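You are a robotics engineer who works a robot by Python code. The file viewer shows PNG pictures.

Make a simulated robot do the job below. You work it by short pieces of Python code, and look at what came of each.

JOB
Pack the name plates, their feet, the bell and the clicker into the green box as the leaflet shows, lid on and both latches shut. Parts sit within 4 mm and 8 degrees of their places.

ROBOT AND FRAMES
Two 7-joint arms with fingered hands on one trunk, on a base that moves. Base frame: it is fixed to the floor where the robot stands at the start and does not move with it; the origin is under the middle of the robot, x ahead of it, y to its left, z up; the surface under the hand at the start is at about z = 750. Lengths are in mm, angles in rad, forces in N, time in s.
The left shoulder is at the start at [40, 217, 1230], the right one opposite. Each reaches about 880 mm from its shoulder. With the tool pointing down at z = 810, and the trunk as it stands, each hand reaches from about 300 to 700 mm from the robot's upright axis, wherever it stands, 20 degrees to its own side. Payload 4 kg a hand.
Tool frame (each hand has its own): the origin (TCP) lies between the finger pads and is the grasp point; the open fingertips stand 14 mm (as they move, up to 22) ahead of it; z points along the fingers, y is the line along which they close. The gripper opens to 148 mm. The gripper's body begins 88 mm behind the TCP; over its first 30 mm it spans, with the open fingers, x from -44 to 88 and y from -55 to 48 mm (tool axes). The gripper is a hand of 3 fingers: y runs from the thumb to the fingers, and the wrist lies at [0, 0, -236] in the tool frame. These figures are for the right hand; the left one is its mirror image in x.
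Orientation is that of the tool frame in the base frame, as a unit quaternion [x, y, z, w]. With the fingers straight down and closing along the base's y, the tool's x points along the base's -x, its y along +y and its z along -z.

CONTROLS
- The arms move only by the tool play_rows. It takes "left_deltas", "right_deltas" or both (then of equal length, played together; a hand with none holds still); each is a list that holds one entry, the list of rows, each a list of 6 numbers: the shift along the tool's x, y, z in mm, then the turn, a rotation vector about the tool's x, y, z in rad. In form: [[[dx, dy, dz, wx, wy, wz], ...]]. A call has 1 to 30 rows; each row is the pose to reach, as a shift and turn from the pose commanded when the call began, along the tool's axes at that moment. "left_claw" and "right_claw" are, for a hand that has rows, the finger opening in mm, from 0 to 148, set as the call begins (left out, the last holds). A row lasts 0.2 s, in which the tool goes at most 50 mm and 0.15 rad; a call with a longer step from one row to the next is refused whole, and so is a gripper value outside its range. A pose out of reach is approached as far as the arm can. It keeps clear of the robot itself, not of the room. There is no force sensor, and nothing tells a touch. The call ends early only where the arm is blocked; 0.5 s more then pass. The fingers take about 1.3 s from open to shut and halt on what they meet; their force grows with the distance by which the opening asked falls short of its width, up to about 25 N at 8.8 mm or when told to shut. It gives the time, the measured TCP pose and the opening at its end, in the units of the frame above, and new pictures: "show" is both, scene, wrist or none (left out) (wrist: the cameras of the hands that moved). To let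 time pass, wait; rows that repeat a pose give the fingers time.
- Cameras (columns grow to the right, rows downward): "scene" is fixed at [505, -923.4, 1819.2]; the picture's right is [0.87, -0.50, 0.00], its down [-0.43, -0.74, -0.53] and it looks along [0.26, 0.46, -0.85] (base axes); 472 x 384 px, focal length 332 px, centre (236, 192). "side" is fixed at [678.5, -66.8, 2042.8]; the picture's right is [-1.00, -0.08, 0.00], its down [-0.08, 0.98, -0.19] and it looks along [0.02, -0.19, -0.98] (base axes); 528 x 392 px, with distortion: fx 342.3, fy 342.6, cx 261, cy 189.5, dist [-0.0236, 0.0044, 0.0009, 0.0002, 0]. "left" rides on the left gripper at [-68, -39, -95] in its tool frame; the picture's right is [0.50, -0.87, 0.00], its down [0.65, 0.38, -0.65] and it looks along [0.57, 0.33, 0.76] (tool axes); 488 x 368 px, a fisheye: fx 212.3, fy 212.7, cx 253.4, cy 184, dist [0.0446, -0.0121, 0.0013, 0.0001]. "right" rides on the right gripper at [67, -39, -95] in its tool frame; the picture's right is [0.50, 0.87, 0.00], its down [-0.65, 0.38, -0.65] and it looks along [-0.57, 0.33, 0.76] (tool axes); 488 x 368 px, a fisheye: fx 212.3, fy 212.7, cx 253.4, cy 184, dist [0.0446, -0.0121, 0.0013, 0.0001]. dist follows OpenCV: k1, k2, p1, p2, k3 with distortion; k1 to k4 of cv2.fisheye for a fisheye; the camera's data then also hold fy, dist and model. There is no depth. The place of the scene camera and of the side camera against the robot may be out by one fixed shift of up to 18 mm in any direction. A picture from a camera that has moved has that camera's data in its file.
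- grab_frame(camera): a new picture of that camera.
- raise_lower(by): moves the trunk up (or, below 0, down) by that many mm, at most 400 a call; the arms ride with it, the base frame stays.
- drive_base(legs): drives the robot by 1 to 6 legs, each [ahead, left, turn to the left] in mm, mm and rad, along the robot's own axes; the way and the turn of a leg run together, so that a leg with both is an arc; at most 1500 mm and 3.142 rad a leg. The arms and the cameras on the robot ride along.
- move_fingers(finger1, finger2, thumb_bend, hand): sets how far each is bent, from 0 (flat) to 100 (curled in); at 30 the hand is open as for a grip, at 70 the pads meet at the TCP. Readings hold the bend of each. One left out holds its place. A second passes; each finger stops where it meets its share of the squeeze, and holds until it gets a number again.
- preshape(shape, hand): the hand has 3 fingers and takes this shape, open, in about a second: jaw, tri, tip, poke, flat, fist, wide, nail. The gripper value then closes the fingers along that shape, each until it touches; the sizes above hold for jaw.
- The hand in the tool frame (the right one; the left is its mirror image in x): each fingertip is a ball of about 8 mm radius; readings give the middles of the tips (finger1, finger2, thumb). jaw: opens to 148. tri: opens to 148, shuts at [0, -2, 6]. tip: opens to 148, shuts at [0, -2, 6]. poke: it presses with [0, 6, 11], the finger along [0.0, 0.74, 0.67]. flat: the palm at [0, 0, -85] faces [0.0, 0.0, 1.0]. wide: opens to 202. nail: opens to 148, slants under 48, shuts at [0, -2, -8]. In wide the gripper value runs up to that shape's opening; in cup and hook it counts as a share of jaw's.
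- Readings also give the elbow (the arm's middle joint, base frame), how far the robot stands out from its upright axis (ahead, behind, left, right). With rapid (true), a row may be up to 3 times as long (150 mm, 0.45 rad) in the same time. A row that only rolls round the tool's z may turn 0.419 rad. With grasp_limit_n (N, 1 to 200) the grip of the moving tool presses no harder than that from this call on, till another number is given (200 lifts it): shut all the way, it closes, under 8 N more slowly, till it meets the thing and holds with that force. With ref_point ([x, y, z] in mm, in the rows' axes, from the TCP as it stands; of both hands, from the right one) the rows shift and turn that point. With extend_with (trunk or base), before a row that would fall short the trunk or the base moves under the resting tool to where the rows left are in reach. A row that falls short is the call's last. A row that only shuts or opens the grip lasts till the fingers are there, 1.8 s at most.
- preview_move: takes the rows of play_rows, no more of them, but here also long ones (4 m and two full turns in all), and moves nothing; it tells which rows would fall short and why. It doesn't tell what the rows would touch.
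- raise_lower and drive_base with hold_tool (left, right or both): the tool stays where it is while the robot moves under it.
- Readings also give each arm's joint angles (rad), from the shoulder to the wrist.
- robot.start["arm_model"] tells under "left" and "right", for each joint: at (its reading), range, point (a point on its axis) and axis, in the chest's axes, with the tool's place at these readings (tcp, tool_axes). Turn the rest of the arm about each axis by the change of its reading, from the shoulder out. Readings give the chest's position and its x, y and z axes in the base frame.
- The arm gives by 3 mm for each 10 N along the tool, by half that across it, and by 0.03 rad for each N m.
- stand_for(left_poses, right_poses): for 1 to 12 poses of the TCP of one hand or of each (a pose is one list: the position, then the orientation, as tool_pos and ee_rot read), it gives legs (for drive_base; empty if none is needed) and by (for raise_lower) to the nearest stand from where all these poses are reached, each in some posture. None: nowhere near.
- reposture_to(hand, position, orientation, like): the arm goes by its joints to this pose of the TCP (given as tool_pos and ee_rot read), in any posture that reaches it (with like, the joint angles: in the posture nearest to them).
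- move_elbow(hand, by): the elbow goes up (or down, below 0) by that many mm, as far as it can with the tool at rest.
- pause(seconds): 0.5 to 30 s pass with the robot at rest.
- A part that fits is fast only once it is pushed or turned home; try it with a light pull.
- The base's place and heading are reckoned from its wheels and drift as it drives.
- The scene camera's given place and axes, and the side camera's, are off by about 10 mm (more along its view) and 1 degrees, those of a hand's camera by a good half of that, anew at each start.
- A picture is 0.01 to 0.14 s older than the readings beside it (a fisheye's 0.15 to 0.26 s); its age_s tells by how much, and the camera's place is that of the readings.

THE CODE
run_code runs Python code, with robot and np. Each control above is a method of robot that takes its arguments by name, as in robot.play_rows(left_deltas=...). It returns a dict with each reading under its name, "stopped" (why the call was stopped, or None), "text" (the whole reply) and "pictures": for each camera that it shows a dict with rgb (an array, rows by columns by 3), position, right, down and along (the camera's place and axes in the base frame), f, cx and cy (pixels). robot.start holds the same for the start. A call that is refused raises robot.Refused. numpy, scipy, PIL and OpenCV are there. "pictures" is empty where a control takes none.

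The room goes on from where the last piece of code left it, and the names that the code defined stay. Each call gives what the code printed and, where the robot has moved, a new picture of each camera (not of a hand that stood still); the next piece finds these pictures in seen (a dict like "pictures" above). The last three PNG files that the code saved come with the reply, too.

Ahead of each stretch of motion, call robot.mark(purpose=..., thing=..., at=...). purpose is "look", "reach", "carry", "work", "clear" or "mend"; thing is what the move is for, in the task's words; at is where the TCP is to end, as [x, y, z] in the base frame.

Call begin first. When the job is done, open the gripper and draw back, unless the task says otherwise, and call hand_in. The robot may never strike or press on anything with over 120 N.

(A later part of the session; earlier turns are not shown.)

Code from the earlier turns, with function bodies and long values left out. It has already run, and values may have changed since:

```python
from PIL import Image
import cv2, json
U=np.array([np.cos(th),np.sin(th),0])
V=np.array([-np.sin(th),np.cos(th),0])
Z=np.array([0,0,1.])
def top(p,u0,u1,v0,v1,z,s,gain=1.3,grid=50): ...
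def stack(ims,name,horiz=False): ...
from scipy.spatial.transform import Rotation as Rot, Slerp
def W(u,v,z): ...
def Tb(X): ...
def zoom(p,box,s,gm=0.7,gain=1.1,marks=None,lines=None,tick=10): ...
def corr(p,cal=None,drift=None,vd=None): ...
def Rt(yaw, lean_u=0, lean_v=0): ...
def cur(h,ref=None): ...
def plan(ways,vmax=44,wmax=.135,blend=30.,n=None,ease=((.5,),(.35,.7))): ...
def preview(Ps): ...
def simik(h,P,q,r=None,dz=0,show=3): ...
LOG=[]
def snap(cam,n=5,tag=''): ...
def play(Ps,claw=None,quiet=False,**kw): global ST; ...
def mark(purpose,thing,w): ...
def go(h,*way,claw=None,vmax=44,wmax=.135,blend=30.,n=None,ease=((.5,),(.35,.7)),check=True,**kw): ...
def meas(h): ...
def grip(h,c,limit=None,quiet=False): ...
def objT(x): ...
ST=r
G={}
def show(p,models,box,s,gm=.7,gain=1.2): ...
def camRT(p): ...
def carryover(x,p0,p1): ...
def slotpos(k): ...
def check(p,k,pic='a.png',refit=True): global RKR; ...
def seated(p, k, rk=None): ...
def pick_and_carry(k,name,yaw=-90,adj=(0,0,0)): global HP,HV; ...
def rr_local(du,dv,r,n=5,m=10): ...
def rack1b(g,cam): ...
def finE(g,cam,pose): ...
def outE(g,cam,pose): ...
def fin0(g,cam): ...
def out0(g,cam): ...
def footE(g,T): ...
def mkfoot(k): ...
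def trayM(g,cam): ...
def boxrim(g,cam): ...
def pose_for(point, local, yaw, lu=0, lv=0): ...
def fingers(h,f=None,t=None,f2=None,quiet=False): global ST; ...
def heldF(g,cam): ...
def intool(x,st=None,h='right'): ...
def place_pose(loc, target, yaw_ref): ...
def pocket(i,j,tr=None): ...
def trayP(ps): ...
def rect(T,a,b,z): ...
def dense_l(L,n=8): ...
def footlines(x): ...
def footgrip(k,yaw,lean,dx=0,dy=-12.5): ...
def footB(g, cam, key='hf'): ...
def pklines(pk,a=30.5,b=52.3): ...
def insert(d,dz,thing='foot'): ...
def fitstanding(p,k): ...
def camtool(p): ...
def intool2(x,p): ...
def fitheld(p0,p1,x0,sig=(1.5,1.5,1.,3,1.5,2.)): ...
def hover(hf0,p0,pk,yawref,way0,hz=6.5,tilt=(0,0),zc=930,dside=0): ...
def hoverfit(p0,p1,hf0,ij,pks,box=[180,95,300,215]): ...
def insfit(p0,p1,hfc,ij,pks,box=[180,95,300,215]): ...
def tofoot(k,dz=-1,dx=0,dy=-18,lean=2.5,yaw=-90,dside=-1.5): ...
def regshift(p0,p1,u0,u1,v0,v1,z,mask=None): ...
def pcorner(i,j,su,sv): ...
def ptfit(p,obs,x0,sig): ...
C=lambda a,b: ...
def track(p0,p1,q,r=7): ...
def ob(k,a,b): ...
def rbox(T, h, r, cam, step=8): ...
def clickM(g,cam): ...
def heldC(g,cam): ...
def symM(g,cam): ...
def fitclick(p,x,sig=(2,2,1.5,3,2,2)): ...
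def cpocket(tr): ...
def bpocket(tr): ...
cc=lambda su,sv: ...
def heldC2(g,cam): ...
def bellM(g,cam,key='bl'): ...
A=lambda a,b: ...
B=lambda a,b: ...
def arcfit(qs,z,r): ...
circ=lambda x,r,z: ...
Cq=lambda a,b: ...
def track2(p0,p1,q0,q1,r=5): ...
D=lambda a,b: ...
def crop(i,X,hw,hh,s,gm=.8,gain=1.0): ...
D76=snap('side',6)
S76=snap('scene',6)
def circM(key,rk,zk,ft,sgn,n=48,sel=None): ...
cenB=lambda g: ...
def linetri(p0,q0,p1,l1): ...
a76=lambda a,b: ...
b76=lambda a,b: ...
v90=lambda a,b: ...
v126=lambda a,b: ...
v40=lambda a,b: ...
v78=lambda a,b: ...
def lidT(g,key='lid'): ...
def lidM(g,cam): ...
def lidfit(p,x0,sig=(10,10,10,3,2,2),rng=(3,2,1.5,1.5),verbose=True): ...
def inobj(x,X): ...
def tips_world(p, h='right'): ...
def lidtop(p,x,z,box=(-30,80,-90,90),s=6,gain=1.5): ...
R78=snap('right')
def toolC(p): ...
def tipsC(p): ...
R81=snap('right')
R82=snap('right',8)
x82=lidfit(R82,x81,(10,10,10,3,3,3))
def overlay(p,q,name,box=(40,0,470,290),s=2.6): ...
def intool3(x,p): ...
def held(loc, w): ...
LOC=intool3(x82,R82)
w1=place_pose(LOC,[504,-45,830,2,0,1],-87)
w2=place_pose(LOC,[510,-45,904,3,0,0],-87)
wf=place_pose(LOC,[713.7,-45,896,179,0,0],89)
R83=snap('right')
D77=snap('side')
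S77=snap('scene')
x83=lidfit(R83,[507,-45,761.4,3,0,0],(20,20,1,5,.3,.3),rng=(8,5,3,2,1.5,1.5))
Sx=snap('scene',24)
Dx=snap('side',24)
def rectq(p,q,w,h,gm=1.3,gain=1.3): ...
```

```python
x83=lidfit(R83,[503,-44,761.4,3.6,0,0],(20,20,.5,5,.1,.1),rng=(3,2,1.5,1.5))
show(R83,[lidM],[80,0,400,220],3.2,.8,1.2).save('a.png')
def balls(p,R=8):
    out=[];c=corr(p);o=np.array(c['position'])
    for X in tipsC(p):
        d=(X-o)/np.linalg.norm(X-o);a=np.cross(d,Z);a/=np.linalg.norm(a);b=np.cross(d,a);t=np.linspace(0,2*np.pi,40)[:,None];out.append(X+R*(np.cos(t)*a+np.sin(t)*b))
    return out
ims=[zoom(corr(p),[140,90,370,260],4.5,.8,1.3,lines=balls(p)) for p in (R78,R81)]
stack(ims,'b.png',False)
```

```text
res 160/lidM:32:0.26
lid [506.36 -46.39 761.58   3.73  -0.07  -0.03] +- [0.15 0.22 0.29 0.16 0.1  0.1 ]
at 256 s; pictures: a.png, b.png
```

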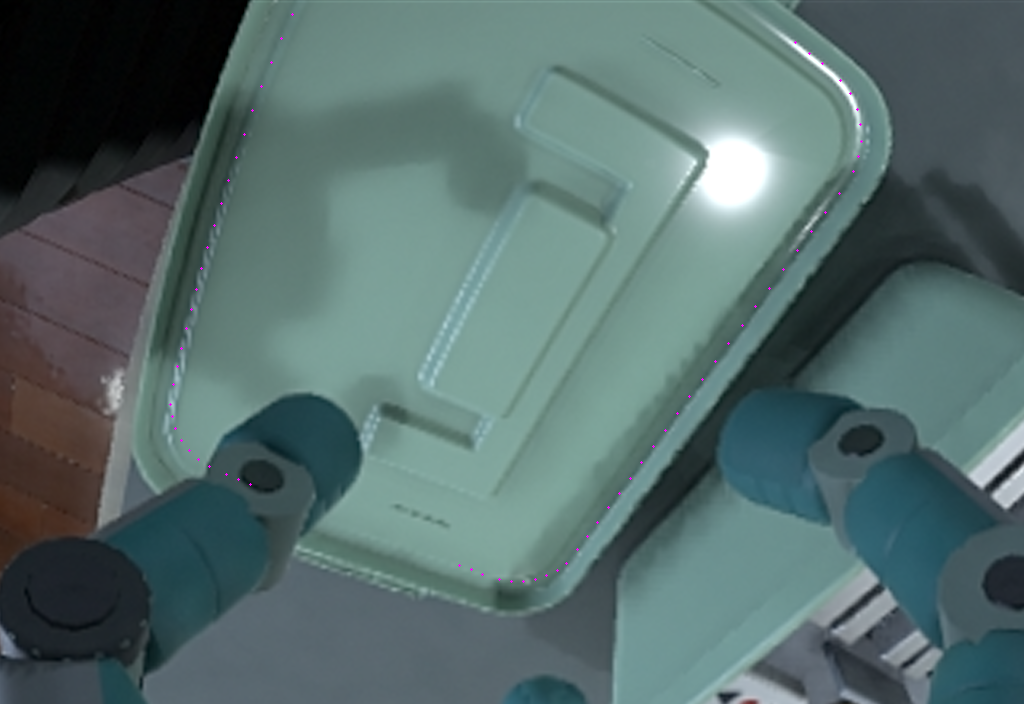

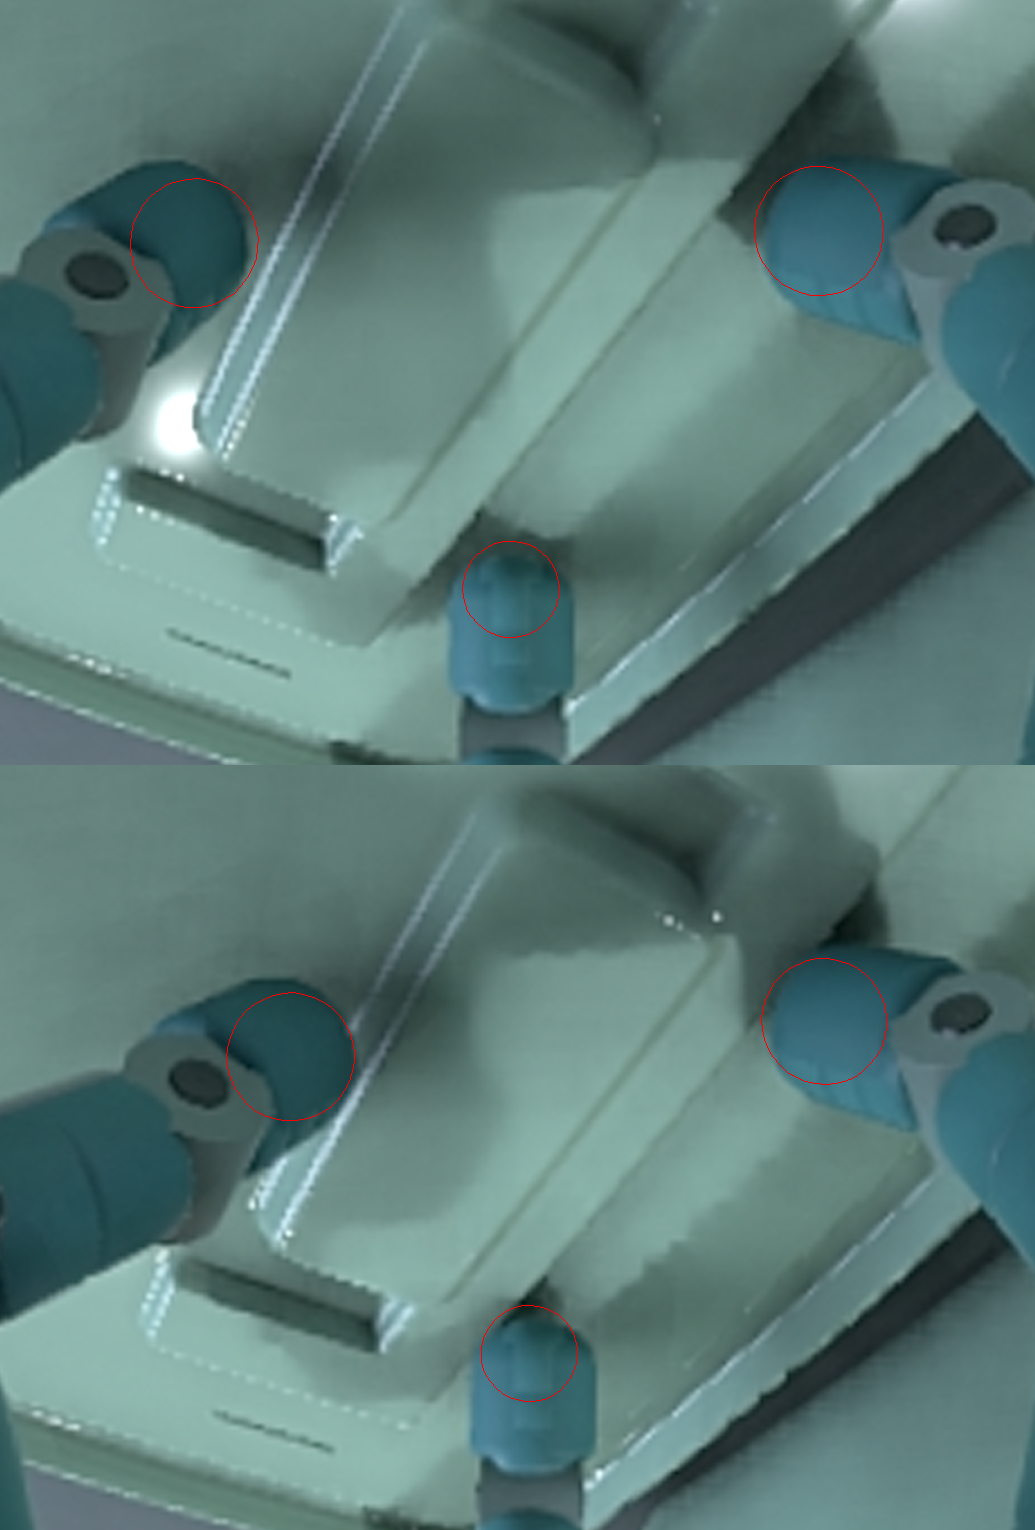

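```python
G['box']=np.array([713.6,-45,885,-1.0])
x83=lidfit(R83,[503,-44,788,3.6,0,0],(20,20,30,5,5,5),rng=(6,4,3,2,1.5,1.5))
show(R83,[lidM,boxrim],[80,0,488,290],2.7,.8,1.2).save('a.png')
stack([zoom(corr(p),[80,130,220,240],6,.8,1.2) for p in (S76,S77)],'b.png',False)
stack([zoom(corr(p),[270,185,370,295],6,.8,1.2) for p in (D76,D77)],'c.png',True)
print(Tb(corr(R83)['position']),meas('right'))
```

```text
res 160/lidM:56:0.11
lid [504.12 -45.33 792.52   3.61  -0.35   4.29] +- [0.4  0.29 0.46 0.1  0.23 0.73]
[ 486.82203998   23.59108539 1017.82282558] [532.58202924 -41.59221239 925.8        -86.79994685   2.08890768  -0.25804823]
at 256 s; pictures: a.png, b.png, c.png
```

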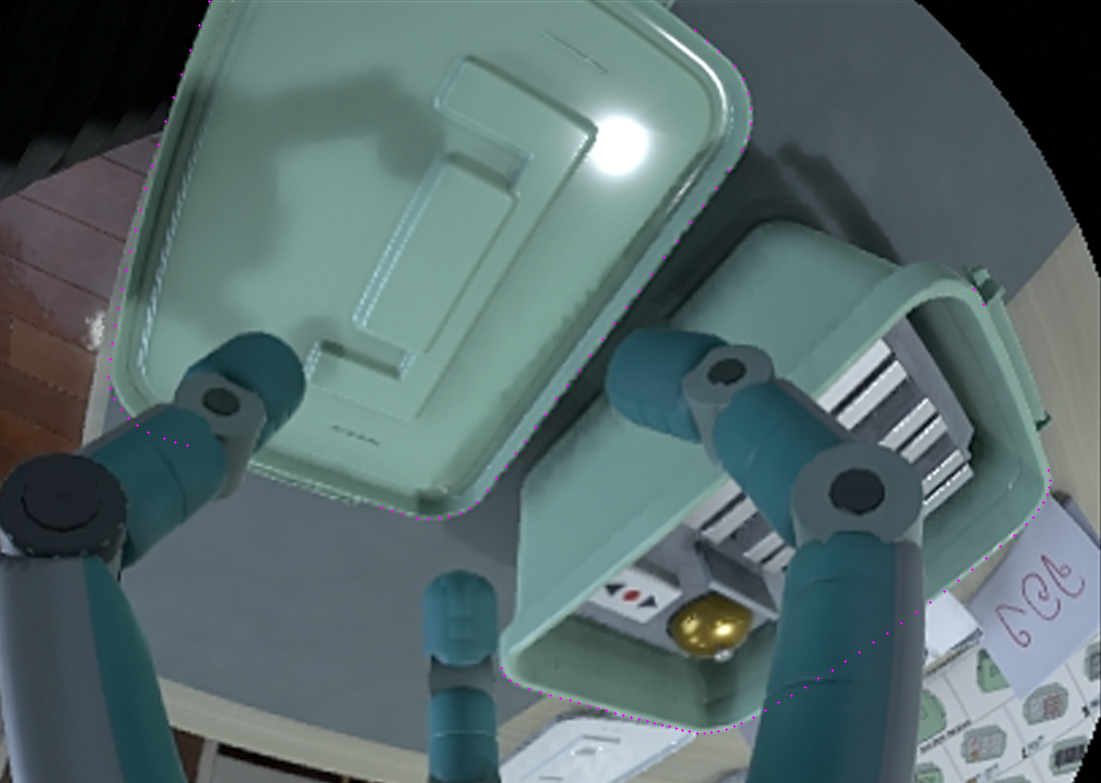

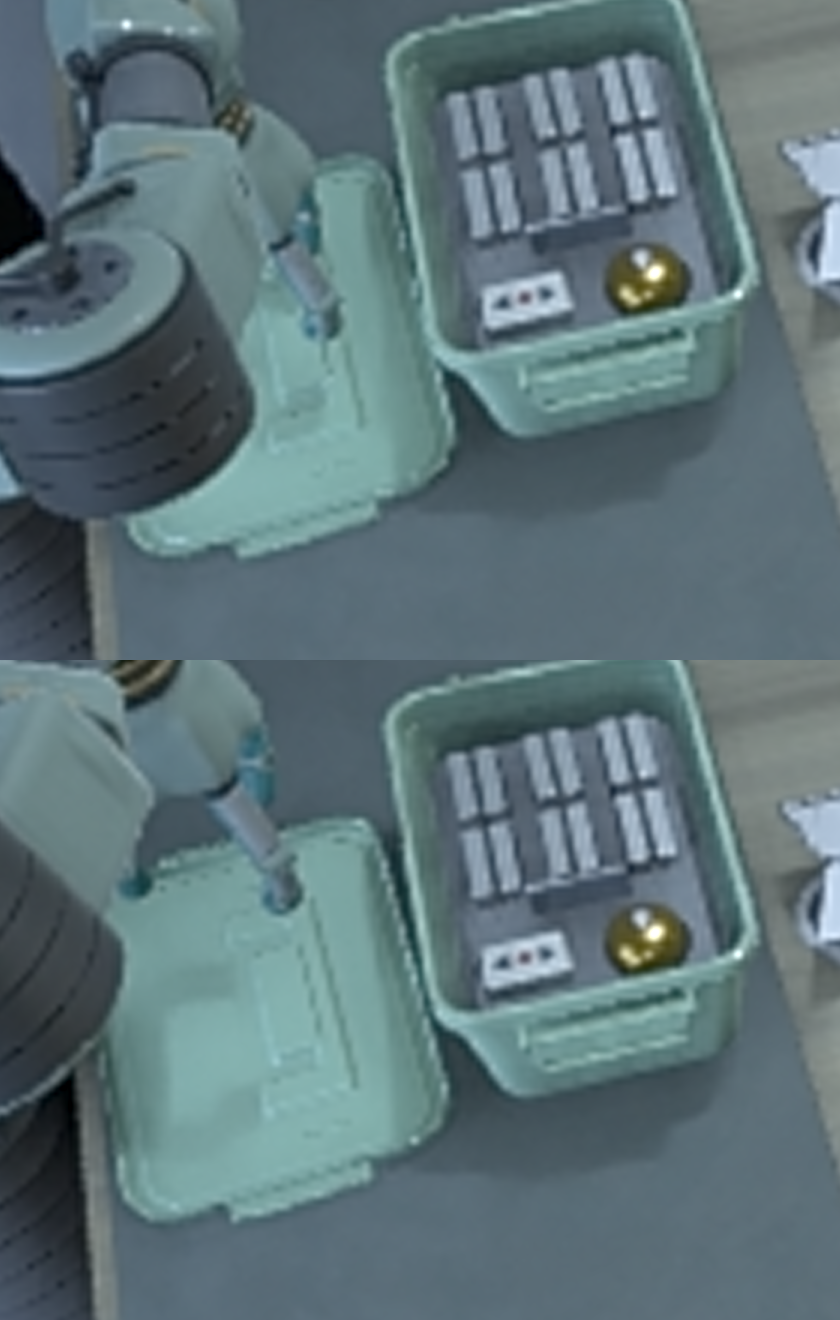

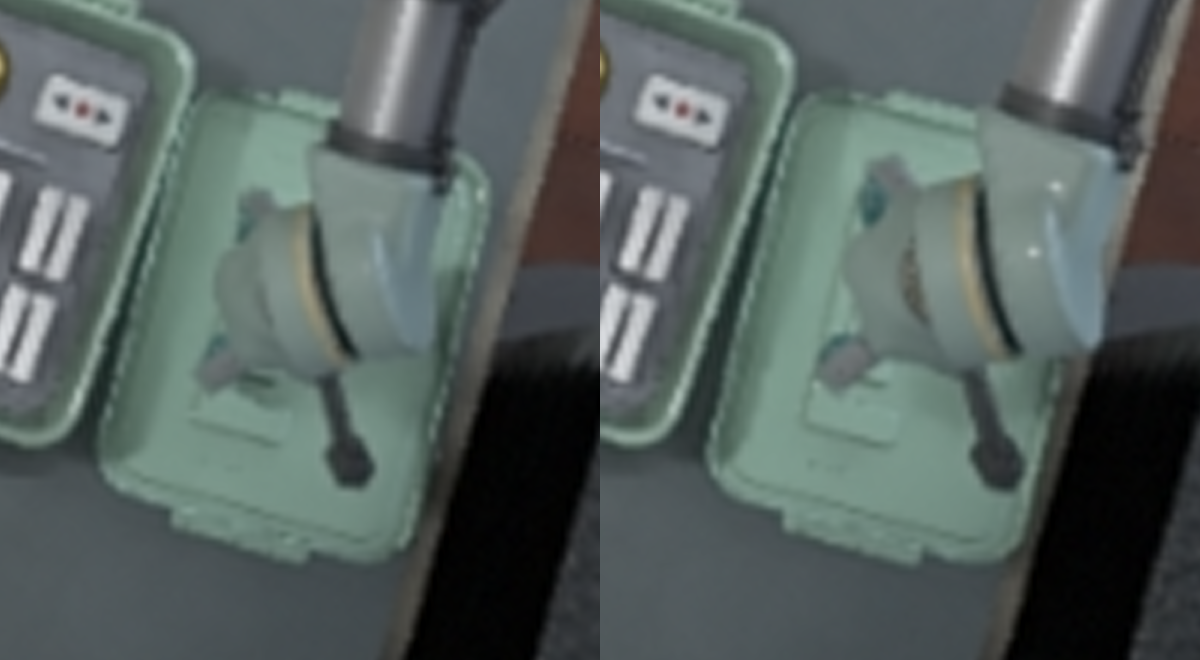

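```python
R84=snap('right');print(R84.get('age_s'))
x84=lidfit(R84,[503,-44,761.4,3.6,0,0],(20,20,3,5,1,1),rng=(4,3,2,1.5,1.5))
show(R84,[lidM,boxrim],[80,0,488,290],2.7,.8,1.2).save('a.png')
overlay(R83,R84,'b.png')
print(regshift(D76,D77,610,830,-190,100,880))
```

```text
0.21
res 165/lidM:43:0.27
lid [502.55 -43.78 750.73   3.53  -0.25  -0.43] +- [0.33 0.42 0.36 0.16 0.36 0.7 ]
(0.992, array([-0.03, -0.  , -0.01]))
at 256 s; pictures: a.png, b.png
```

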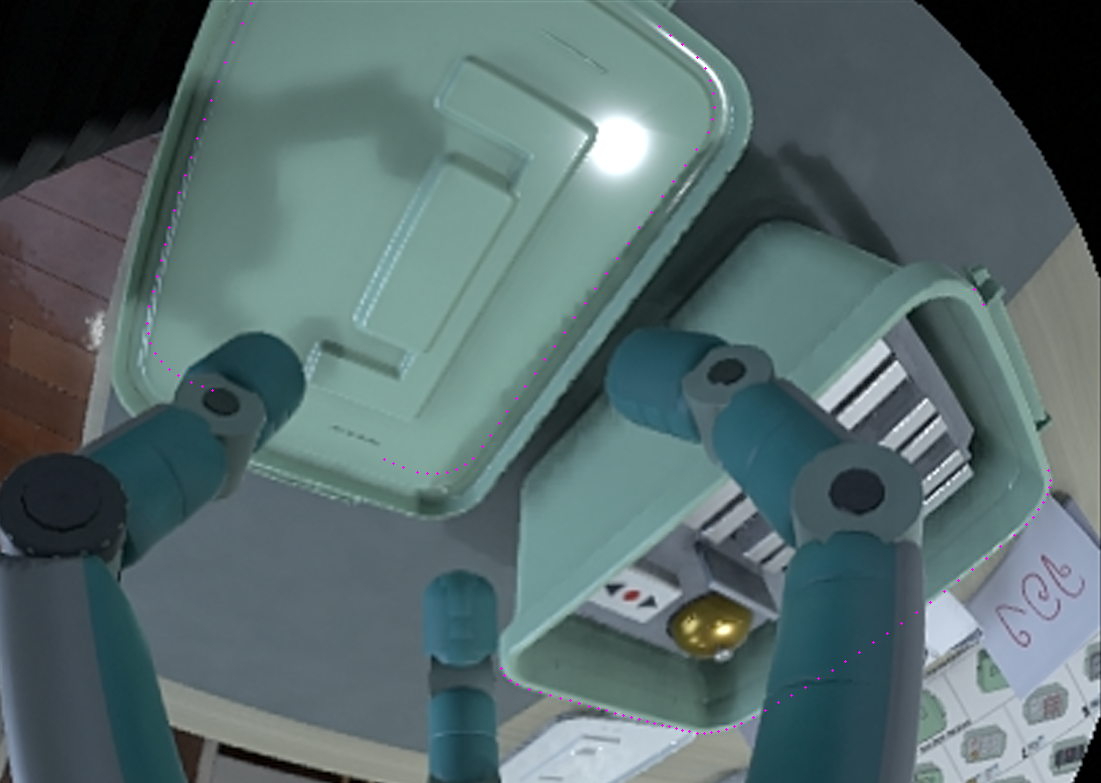

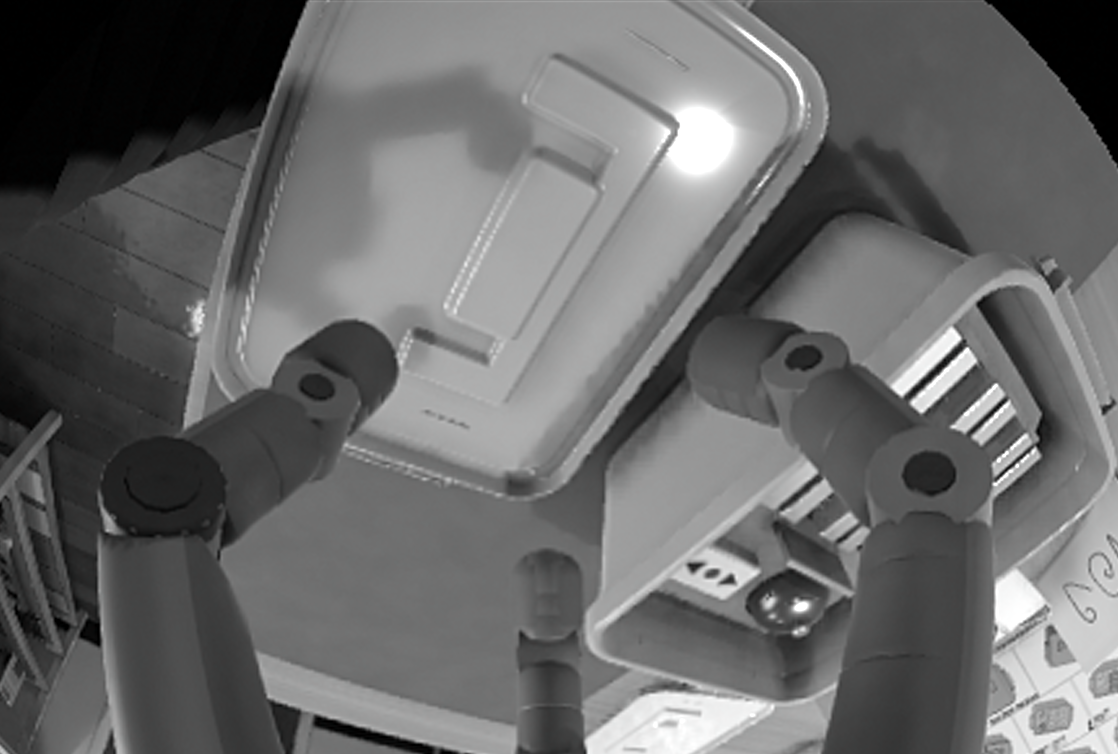

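```python
print(regshift(D76,D77,400,600,45,115,772))
LID1=np.array([503,-44.3,761.4,3.6,0,0])
def lidgrip(x,dz,x0=32.7,lean=-3.1):
    # the point between the tips (tool z=6) goes to lid-local (x0,0,12.5+dz)
    return pose_for(Tb(objT([*x[:4],0,0])([x0,0,12.5+dz])),[0,0,6],x[3]-90,lean,0)
w=lidgrip(LID1,8);print(w)
mark('mend','lid',lidgrip(LID1,0))
go('right',[w[0],w[1],830,w[3],w[4],0],w,claw=69,vmax=36,blend=20)
R85=snap('right');x85=lidfit(R85,LID1,(10,10,10,3,.3,.3),rng=(4,3,2,1.5,1.5))
print(inobj(x85,tipsC(R85)).round(1))
zoom(corr(R85),[100,0,420,260],3.4,.8,1.2,lines=balls(R85)).save('a.png')
```

```text
(0.975, array([-5.25, -0.83,  0.19]))
[535.9599469  -42.24675001 787.89122002 -86.4         -3.1          0.        ]
right at [537.  -43.1 787.4 -86.4  -2.9  -0. ] cmd-err [ 1.  -0.8 -0.5  0.   0.2 -0. ] open 69.0 bend [51.0, 51.0, 51.0] 
   tips [[37.1, 22.1, 6.1], [-37.3, 20.5, 6.1], [0.0, -42.1, 6.2]] q [ 1.71  0.43 -1.94  2.06  2.   -1.46  1.95] elbow [ 524. -305. 1116.]
t 257.5 stopped None chest z 1080.8
res 166/lidM:57:0.17
lid [504.55 -44.78 762.5    3.72   0.31   0.23] +- [0.21 0.23 0.07 0.08 0.09 0.15]
[[ 54.8  36.5  17.8]
 [ 53.  -37.9  18.1]
 [ -9.5  -0.4  20.8]]
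at 257 s; pictures: scene, right, side, a.png
```

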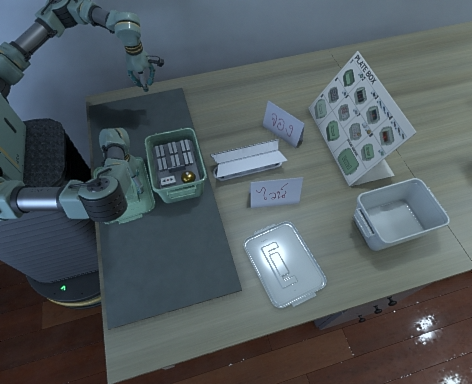

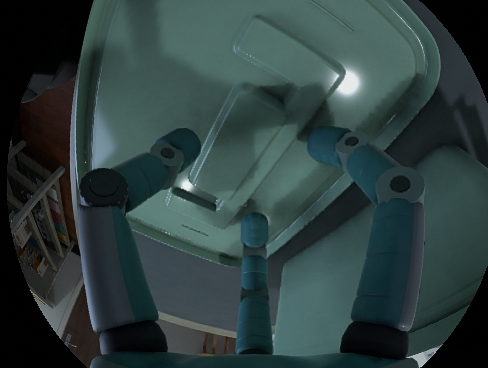

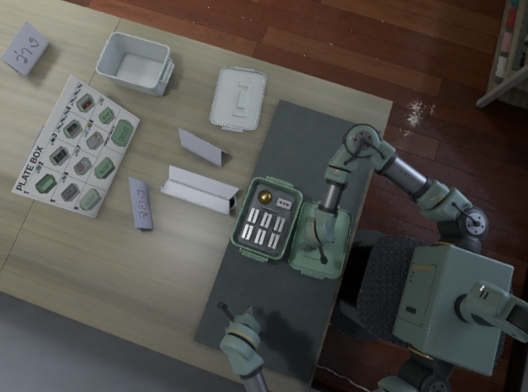

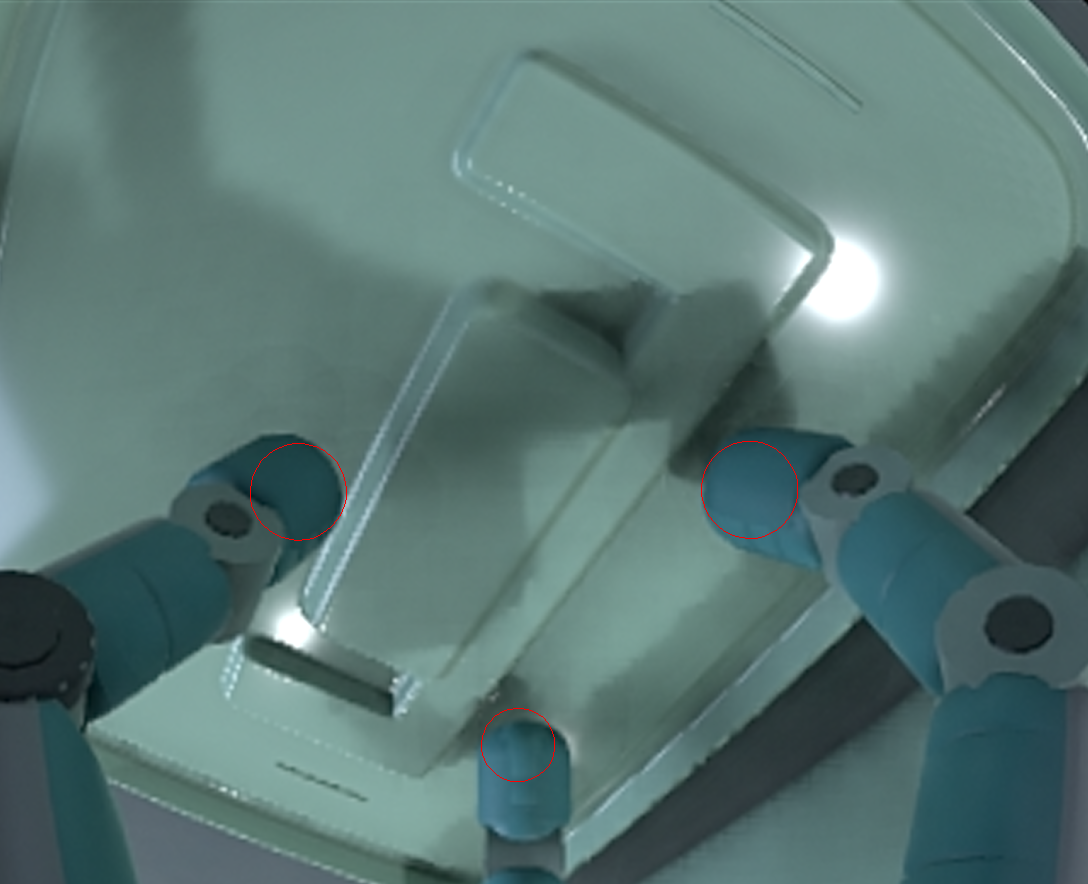

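```python
c=cur('right')
play({'right':np.array([c+[0,.2,-4,0,-.1,0],c+[0,.3,-6.5,0,-.2,0],c+[0,.3,-7.5,0,-.2,0]])})
R86=snap('right');x86=lidfit(R86,x85,(10,10,10,3,.3,.3))
print(inobj(x86,tipsC(R86)).round(1))
overlay(R85,R86,'a.png')
```

```text
right at [537.5 -43.7 782.5 -86.2  -3.4  -0. ] cmd-err [ 1.6 -1.7  2.1  0.2 -0.1 -0. ] open 69.0 bend [51.0, 51.0, 51.0] 
   tips [[37.1, 22.1, 6.1], [-37.3, 20.5, 6.1], [0.0, -42.1, 6.2]] q [ 1.69  0.42 -1.94  2.04  2.   -1.46  1.94] elbow [ 519. -308. 1115.]
t 258.2 stopped None chest z 1080.8
res 167/lidM:57:0.15
lid [504.36 -45.45 763.22   3.81   0.07   0.33] +- [0.22 0.22 0.07 0.08 0.08 0.15]
[[ 55.   37.   13.2]
 [ 53.2 -37.4  13.3]
 [ -9.2   0.   16.6]]
at 258 s; pictures: scene, right, side, a.png
```

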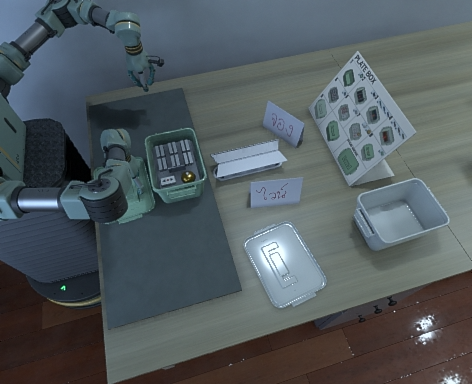

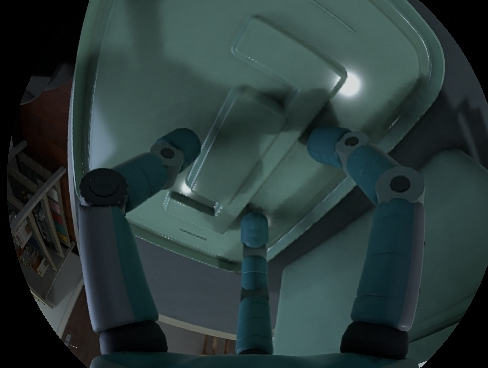

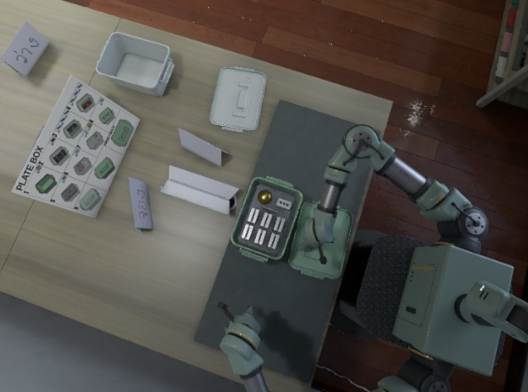

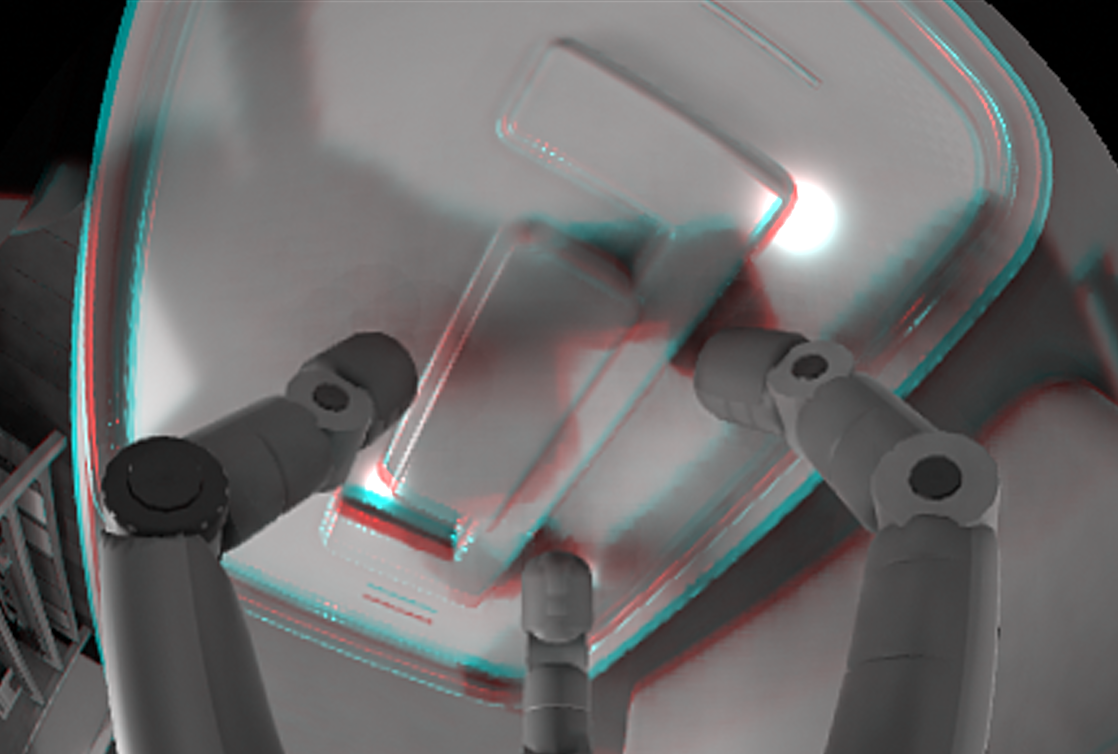

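```python
c=cur('right')
play({'right':np.array([c+[0,0,-2,0,0,0],c+[0,0,-2.7,0,0,0]])})
R87=snap('right');x87=lidfit(R87,x86,(10,10,10,3,.3,.3))
t=inobj(x87,tipsC(R87));print(t.round(1))
overlay(R86,R87,'a.png')
if t[:2,2].mean()<12.2:
    grip('right',40)
    R88=snap('right');x88=lidfit(R88,x87,(10,10,10,3,1,1))
    print(inobj(x88,tipsC(R88)).round(1))
    overlay(R87,R88,'b.png')
```

```text
right at [536.6 -43.  781.1 -86.2  -3.1  -0.3] cmd-err [ 0.7 -1.   3.4  0.2  0.2 -0.3] open 70.0 bend [52.0, 51.0, 51.0] 
   tips [[37.4, 20.6, 5.1], [-36.6, 21.4, 5.0], [0.0, -42.1, 6.2]] q [ 1.69  0.42 -1.95  2.05  2.   -1.46  1.94] elbow [ 523. -302. 1114.]
t 259.1 stopped None chest z 1080.8
res 168/lidM:56:0.11
lid [504.6  -44.37 762.6    3.91   0.22   0.38] +- [0.22 0.23 0.07 0.08 0.08 0.15]
[[ 53.4  37.4  12.5]
 [ 54.  -36.6  12.8]
 [ -9.4   0.1  14.6]]
at 259 s; pictures: scene, side, a.png
```

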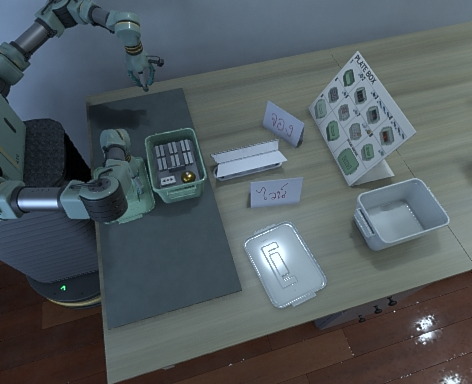

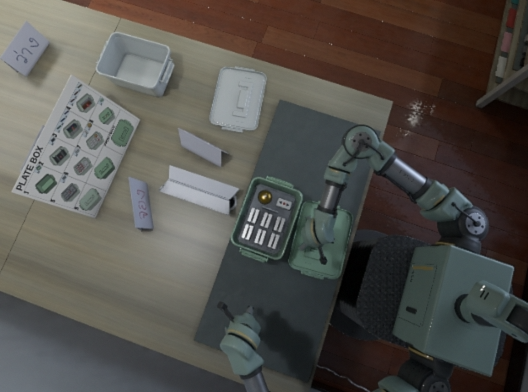

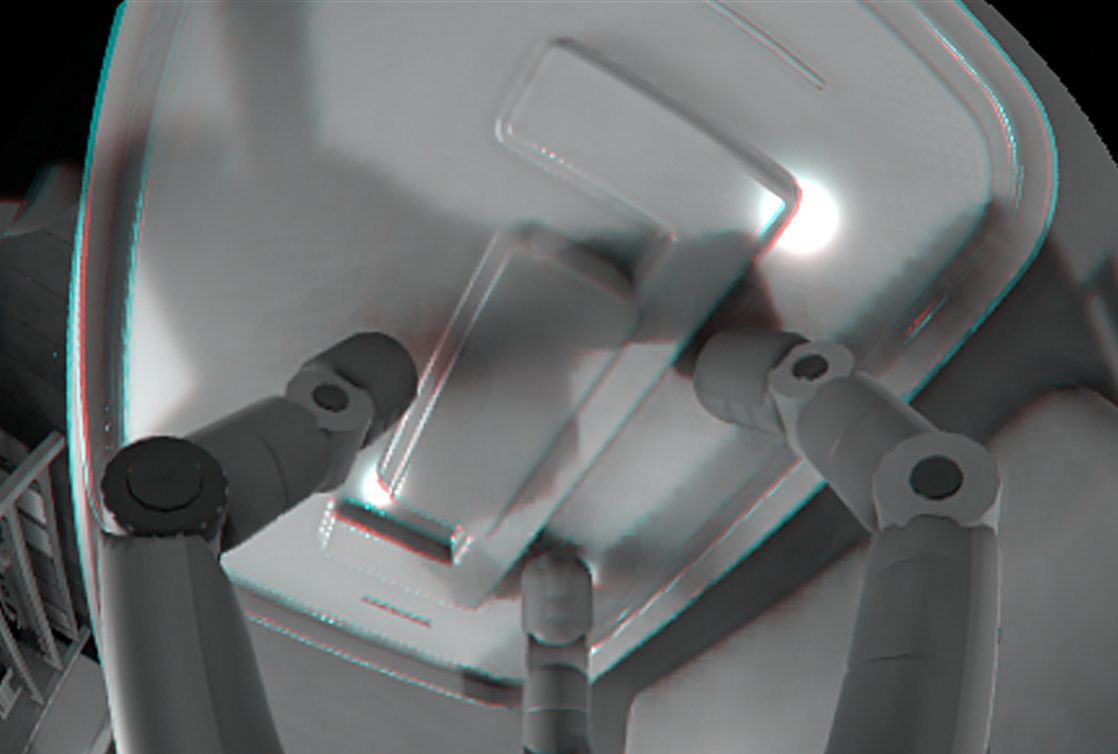

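```python
grip('right',40)
R88=snap('right');x88=lidfit(R88,x87,(10,10,10,3,1,1))
print(inobj(x88,tipsC(R88)).round(1))
overlay(R87,R88,'b.png')
```

```text
right at [536.6 -42.1 781.3 -86.2  -3.5   0.1] cmd-err [ 0.7 -0.2  3.6  0.2 -0.2  0.1] open 56.5 bend [60.0, 60.0, 53.0] 
   tips [[20.2, 17.3, 2.8], [-22.2, 17.6, 2.6], [-0.9, -39.5, 6.1]] q [ 1.69  0.42 -1.94  2.04  2.   -1.46  1.94] elbow [ 524. -303. 1112.]
t 260.0 stopped None chest z 1080.8
res 169/lidM:57:0.14
lid [504.36 -44.91 762.83   3.71   0.18   0.39] +- [0.24 0.22 0.07 0.08 0.08 0.17]
[[ 49.5  20.9  15.6]
 [ 49.8 -21.5  15.7]
 [ -7.4  -0.2  15.2]]
at 260 s; pictures: scene, right, side, b.png
```

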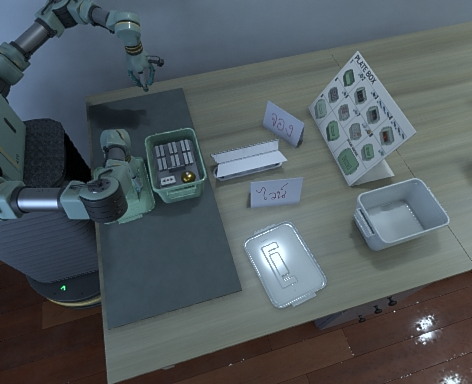

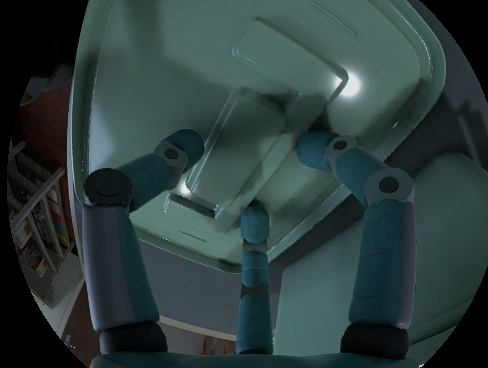

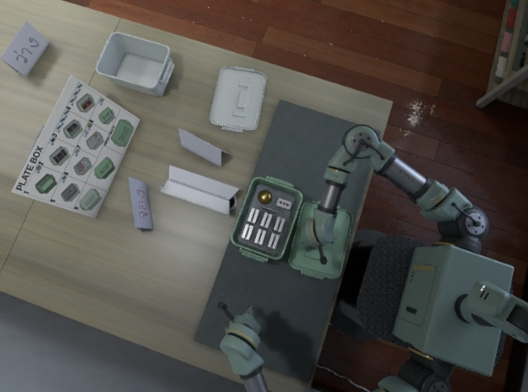

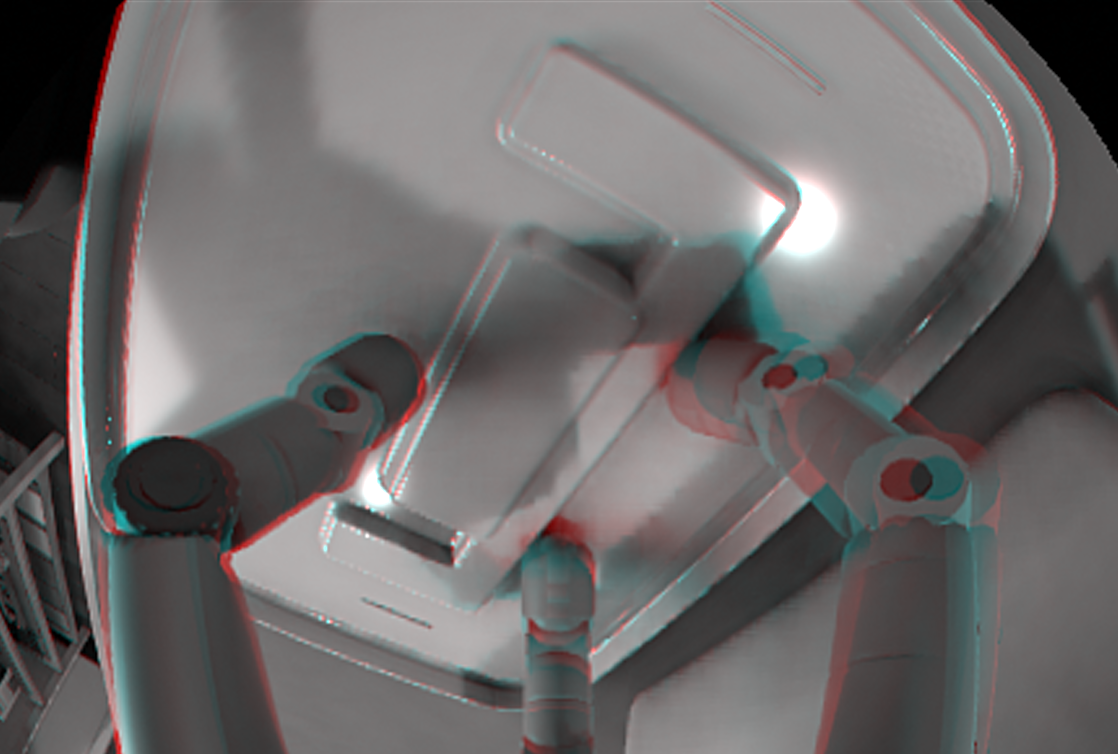

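```python
c=cur('right')
mark('carry','lid',c+[0,-10,12,0,0,0])
play({'right':np.array([c+[0,0,3,0,0,0],c+[0,0,6,0,0,0],c+[0,-1,9,0,0,0],c+[0,-4,11,0,0,0],c+[0,-8,11.5,0,0,0],c+[0,-10,11.5,0,0,0]])})
R89=snap('right');x89=lidfit(R89,carryover(x88,R88,R89),(10,10,10,3,3,3),rng=(4,3,2,1.5,1.5))
print(inobj(x89,tipsC(R89)).round(1))
overlay(R88,R89,'b.png')
```

```text
right at [536.7 -51.8 790.2 -86.4  -3.4   0.1] cmd-err [ 0.7  0.1  1.   0.  -0.1  0.1] open 52.7 bend [64.0, 64.0, 53.0] 
   tips [[14.3, 18.3, 2.0], [-15.5, 18.2, 2.3], [-0.2, -39.6, 6.2]] q [ 1.71  0.45 -1.94  2.06  2.02 -1.46  1.92] elbow [ 518. -314. 1121.]
t 261.5 stopped None chest z 1080.8
res 170/lidM:55:0.16
lid [506.5  -53.11 772.69   3.18   0.2   -0.66] +- [0.28 0.29 0.07 0.1  0.1  0.19]
[[ 49.3  14.7  14.2]
 [ 49.4 -15.1  13.8]
 [ -8.6  -0.2  14.1]]
at 262 s; pictures: scene, right, side, b.png
```

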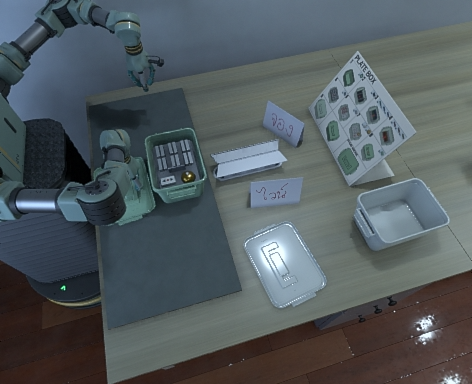

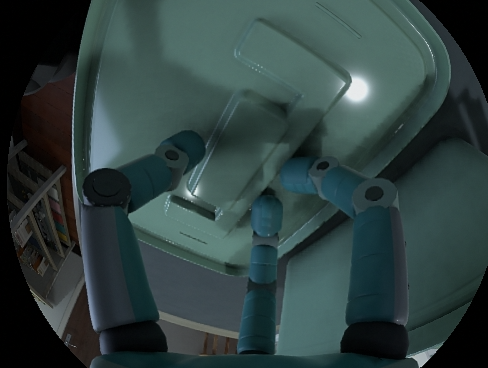

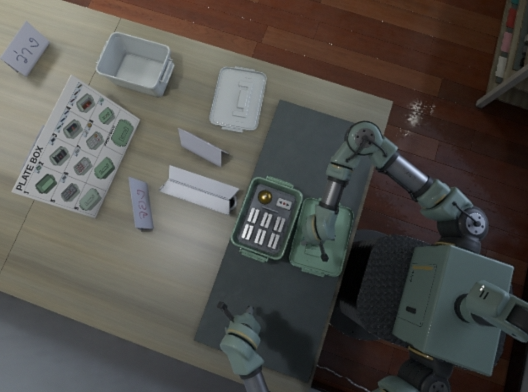

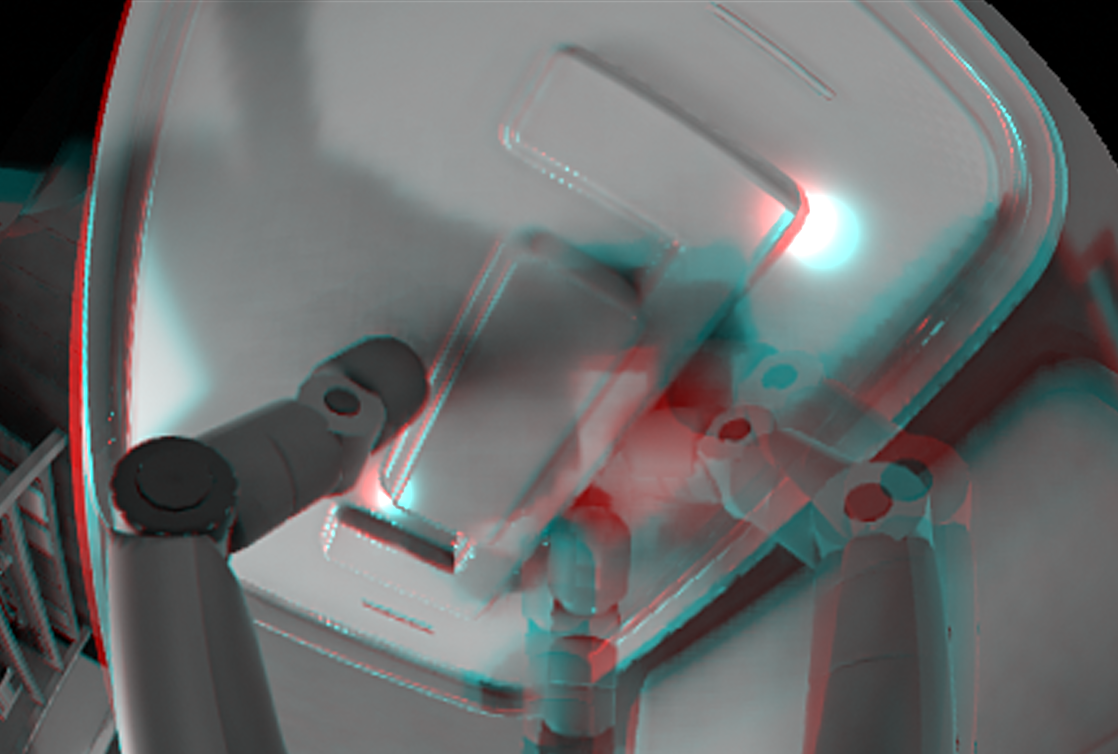

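```python
LOC=intool3(x89,R89);print(LOC[0].round(1),held(LOC,cur('right')).round(1))
def sdrr(P,c,yaw,du,dv,r):
    a=np.radians(yaw);R=np.array([[np.cos(a),np.sin(a)],[-np.sin(a),np.cos(a)]]);q=np.abs((P-c)@R.T)-[du/2-r,dv/2-r]
    return np.linalg.norm(np.maximum(q,0),axis=1)+np.minimum(q.max(1),0)-r
OUT=np.concatenate([P for P,N in rr_local(196,258,31,7,12)]+[np.array([[43,139,0],[-43,139,0],[43,-139,0],[-43,-139,0]])])
def lidclear(P,loc):
    for k,w in enumerate(P):
        x=held(loc,w);Q=np.array([Tb(a) for a in objT(x)(OUT)]);zt=Q[:,2].max()+13
        f=np.clip((zt-761)/105,0,1)
        d=sdrr(Q[:,:2],np.array([713.8,-44.5]),-1,168+18*f,229+18*f,27).min()
        d2=sdrr(Q[:,:2],np.array([200,37]),0,320,280,30).min()
        print(k,x.round(0),'box %.0f trunk %.0f zmin %.0f umin %.0f'%(d,d2,Q[:,2].min(),Q[:,0].min()))
ways=[place_pose(LOC,[u,v,z,y,0,0],y-90) for u,v,z,y in [(504,-130,772,6),(508,-200,772,16),(520,-250,772,40),(535,-280,772,80),(538,-288,772,130),(528,-290,774,179)]]
Ps=plan({'right':ways},vmax=38,wmax=.137,blend=30,ease=((.4,.75),(.35,.7)));P=Ps['right'];print(len(P))
lidclear(P,LOC)
simik('right',P,ST['right_joint angles'],show=5)
preview({'right':P[:30]});
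```

```text
[ -0.1 -30.   19.6] [505.  -53.9 771.3   3.2   0.1  -0.9]
27
0 [505. -69. 771.   4.   0.  -1.] box 19 trunk 41 zmin 770 umin 401
1 [504. -97. 772.   5.   0.  -0.] box 21 trunk 39 zmin 771 umin 399
2 [ 505. -135.  772.    7.    0.   -0.] box 23 trunk 35 zmin 772 umin 395
3 [ 506. -175.  772.   12.    0.   -0.] box 27 trunk 31 zmin 772 umin 389
4 [ 509. -207.  772.   20.    0.   -0.] box 35 trunk 44 zmin 772 umin 383
5 [ 513. -224.  772.   27.    0.   -0.] box 42 trunk 62 zmin 772 umin 378
6 [ 517. -239.  772.   35.    0.   -0.] box 47 trunk 75 zmin 772 umin 375
7 [ 521. -252.  772.   42.    0.   -0.] box 53 trunk 93 zmin 772 umin 374
8 [ 523. -259.  772.   50.    0.   -0.] box 55 trunk 101 zmin 772 umin 374
9 [ 526. -265.  772.   57.    0.   -0.] box 55 trunk 100 zmin 771 umin 376
10 [ 529. -270.  772.   65.    0.   -0.] box 52 trunk 105 zmin 771 umin 380
11 [ 532. -275.  772.   73.    0.   -0.] box 47 trunk 107 zmin 772 umin 386
12 [ 535. -280.  772.   80.    0.   -0.] box 40 trunk 111 zmin 772 umin 390
13 [ 536. -283.  772.   88.    0.    0.] box 30 trunk 117 zmin 771 umin 395
14 [ 536. -285.  772.   95.    0.    0.] box 22 trunk 124 zmin 771 umin 394
15 [ 537. -286.  772.  103.    0.    0.] box 17 trunk 135 zmin 771 umin 392
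16 [ 538. -287.  772.  110.    0.    0.] box 16 trunk 147 zmin 771 umin 391
17 [ 538. -288.  772.  118.    0.    0.] box 20 trunk 160 zmin 771 umin 389
18 [ 538. -288.  772.  126.    0.    0.] box 21 trunk 168 zmin 772 umin 388
19 [ 538. -289.  772.  133.    0.    0.] box 25 trunk 171 zmin 772 umin 390
20 [ 537. -289.  772.  141.    0.    0.] box 38 trunk 170 zmin 772 umin 393
21 [ 537. -290.  773.  148.    0.    0.] box 34 trunk 162 zmin 772 umin 397
22 [ 535. -290.  773.  156.    0.    0.] box 25 trunk 149 zmin 772 umin 403
23 [ 533. -290.  773.  163.    0.    0.] box 26 trunk 136 zmin 773 umin 410
24 [ 531. -290.  774.  171.    0.    0.] box 23 trunk 125 zmin 773 umin 419
25 [ 529. -290.  774.  176.    0.    0.] box 23 trunk 119 zmin 774 umin 425
26 [ 528. -290.  774.  179.   -0.    0.] box 24 trunk 117 zmin 774 umin 428
0 [536. -67. 789. -86.  -3.  -0.] [ 1.71  0.5  -1.95  2.07  2.02 -1.47  1.88] elbow [ 514. -328. 1117.] err 0.0
5 [ 541. -209.  789.  -62.   -4.   -2.] [ 1.69  0.88 -1.93  2.1   2.03 -1.61  1.2 ] elbow [ 434. -441. 1102.] err 0.0
10 [ 542. -242.  789.  -25.   -2.   -3.] [ 1.63  0.97 -1.85  2.12  2.   -1.7   0.52] elbow [ 411. -462. 1088.] err 0.0
15 [ 530. -256.  789.   13.    1.   -4.] [ 1.57  1.04 -1.78  2.19  1.95 -1.75 -0.11] elbow [ 389. -478. 1076.] err 0.0
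20 [ 513. -270.  790.   51.    3.   -3.] [ 1.5   1.14 -1.7   2.27  1.9  -1.76 -0.77] elbow [ 359. -496. 1066.] err 0.0
25 [ 498. -288.  791.   87.    4.   -0.] [ 1.44  1.25 -1.63  2.31  1.87 -1.72 -1.48] elbow [ 322. -514. 1062.] err 0.0
26 [ 497. -290.  791.   89.    4.   -0.] [ 1.44  1.26 -1.63  2.32  1.87 -1.72 -1.54] elbow [ 319. -515. 1062.] err 0.0
every row is in reach
right fingertips at the last pose, as now bent (base frame): [[391.0, -410.0, 788.0], [399.0, -382.0, 788.0], [450.0, -411.0, 789.0]]
at 262 s; pictures: scene, side
```

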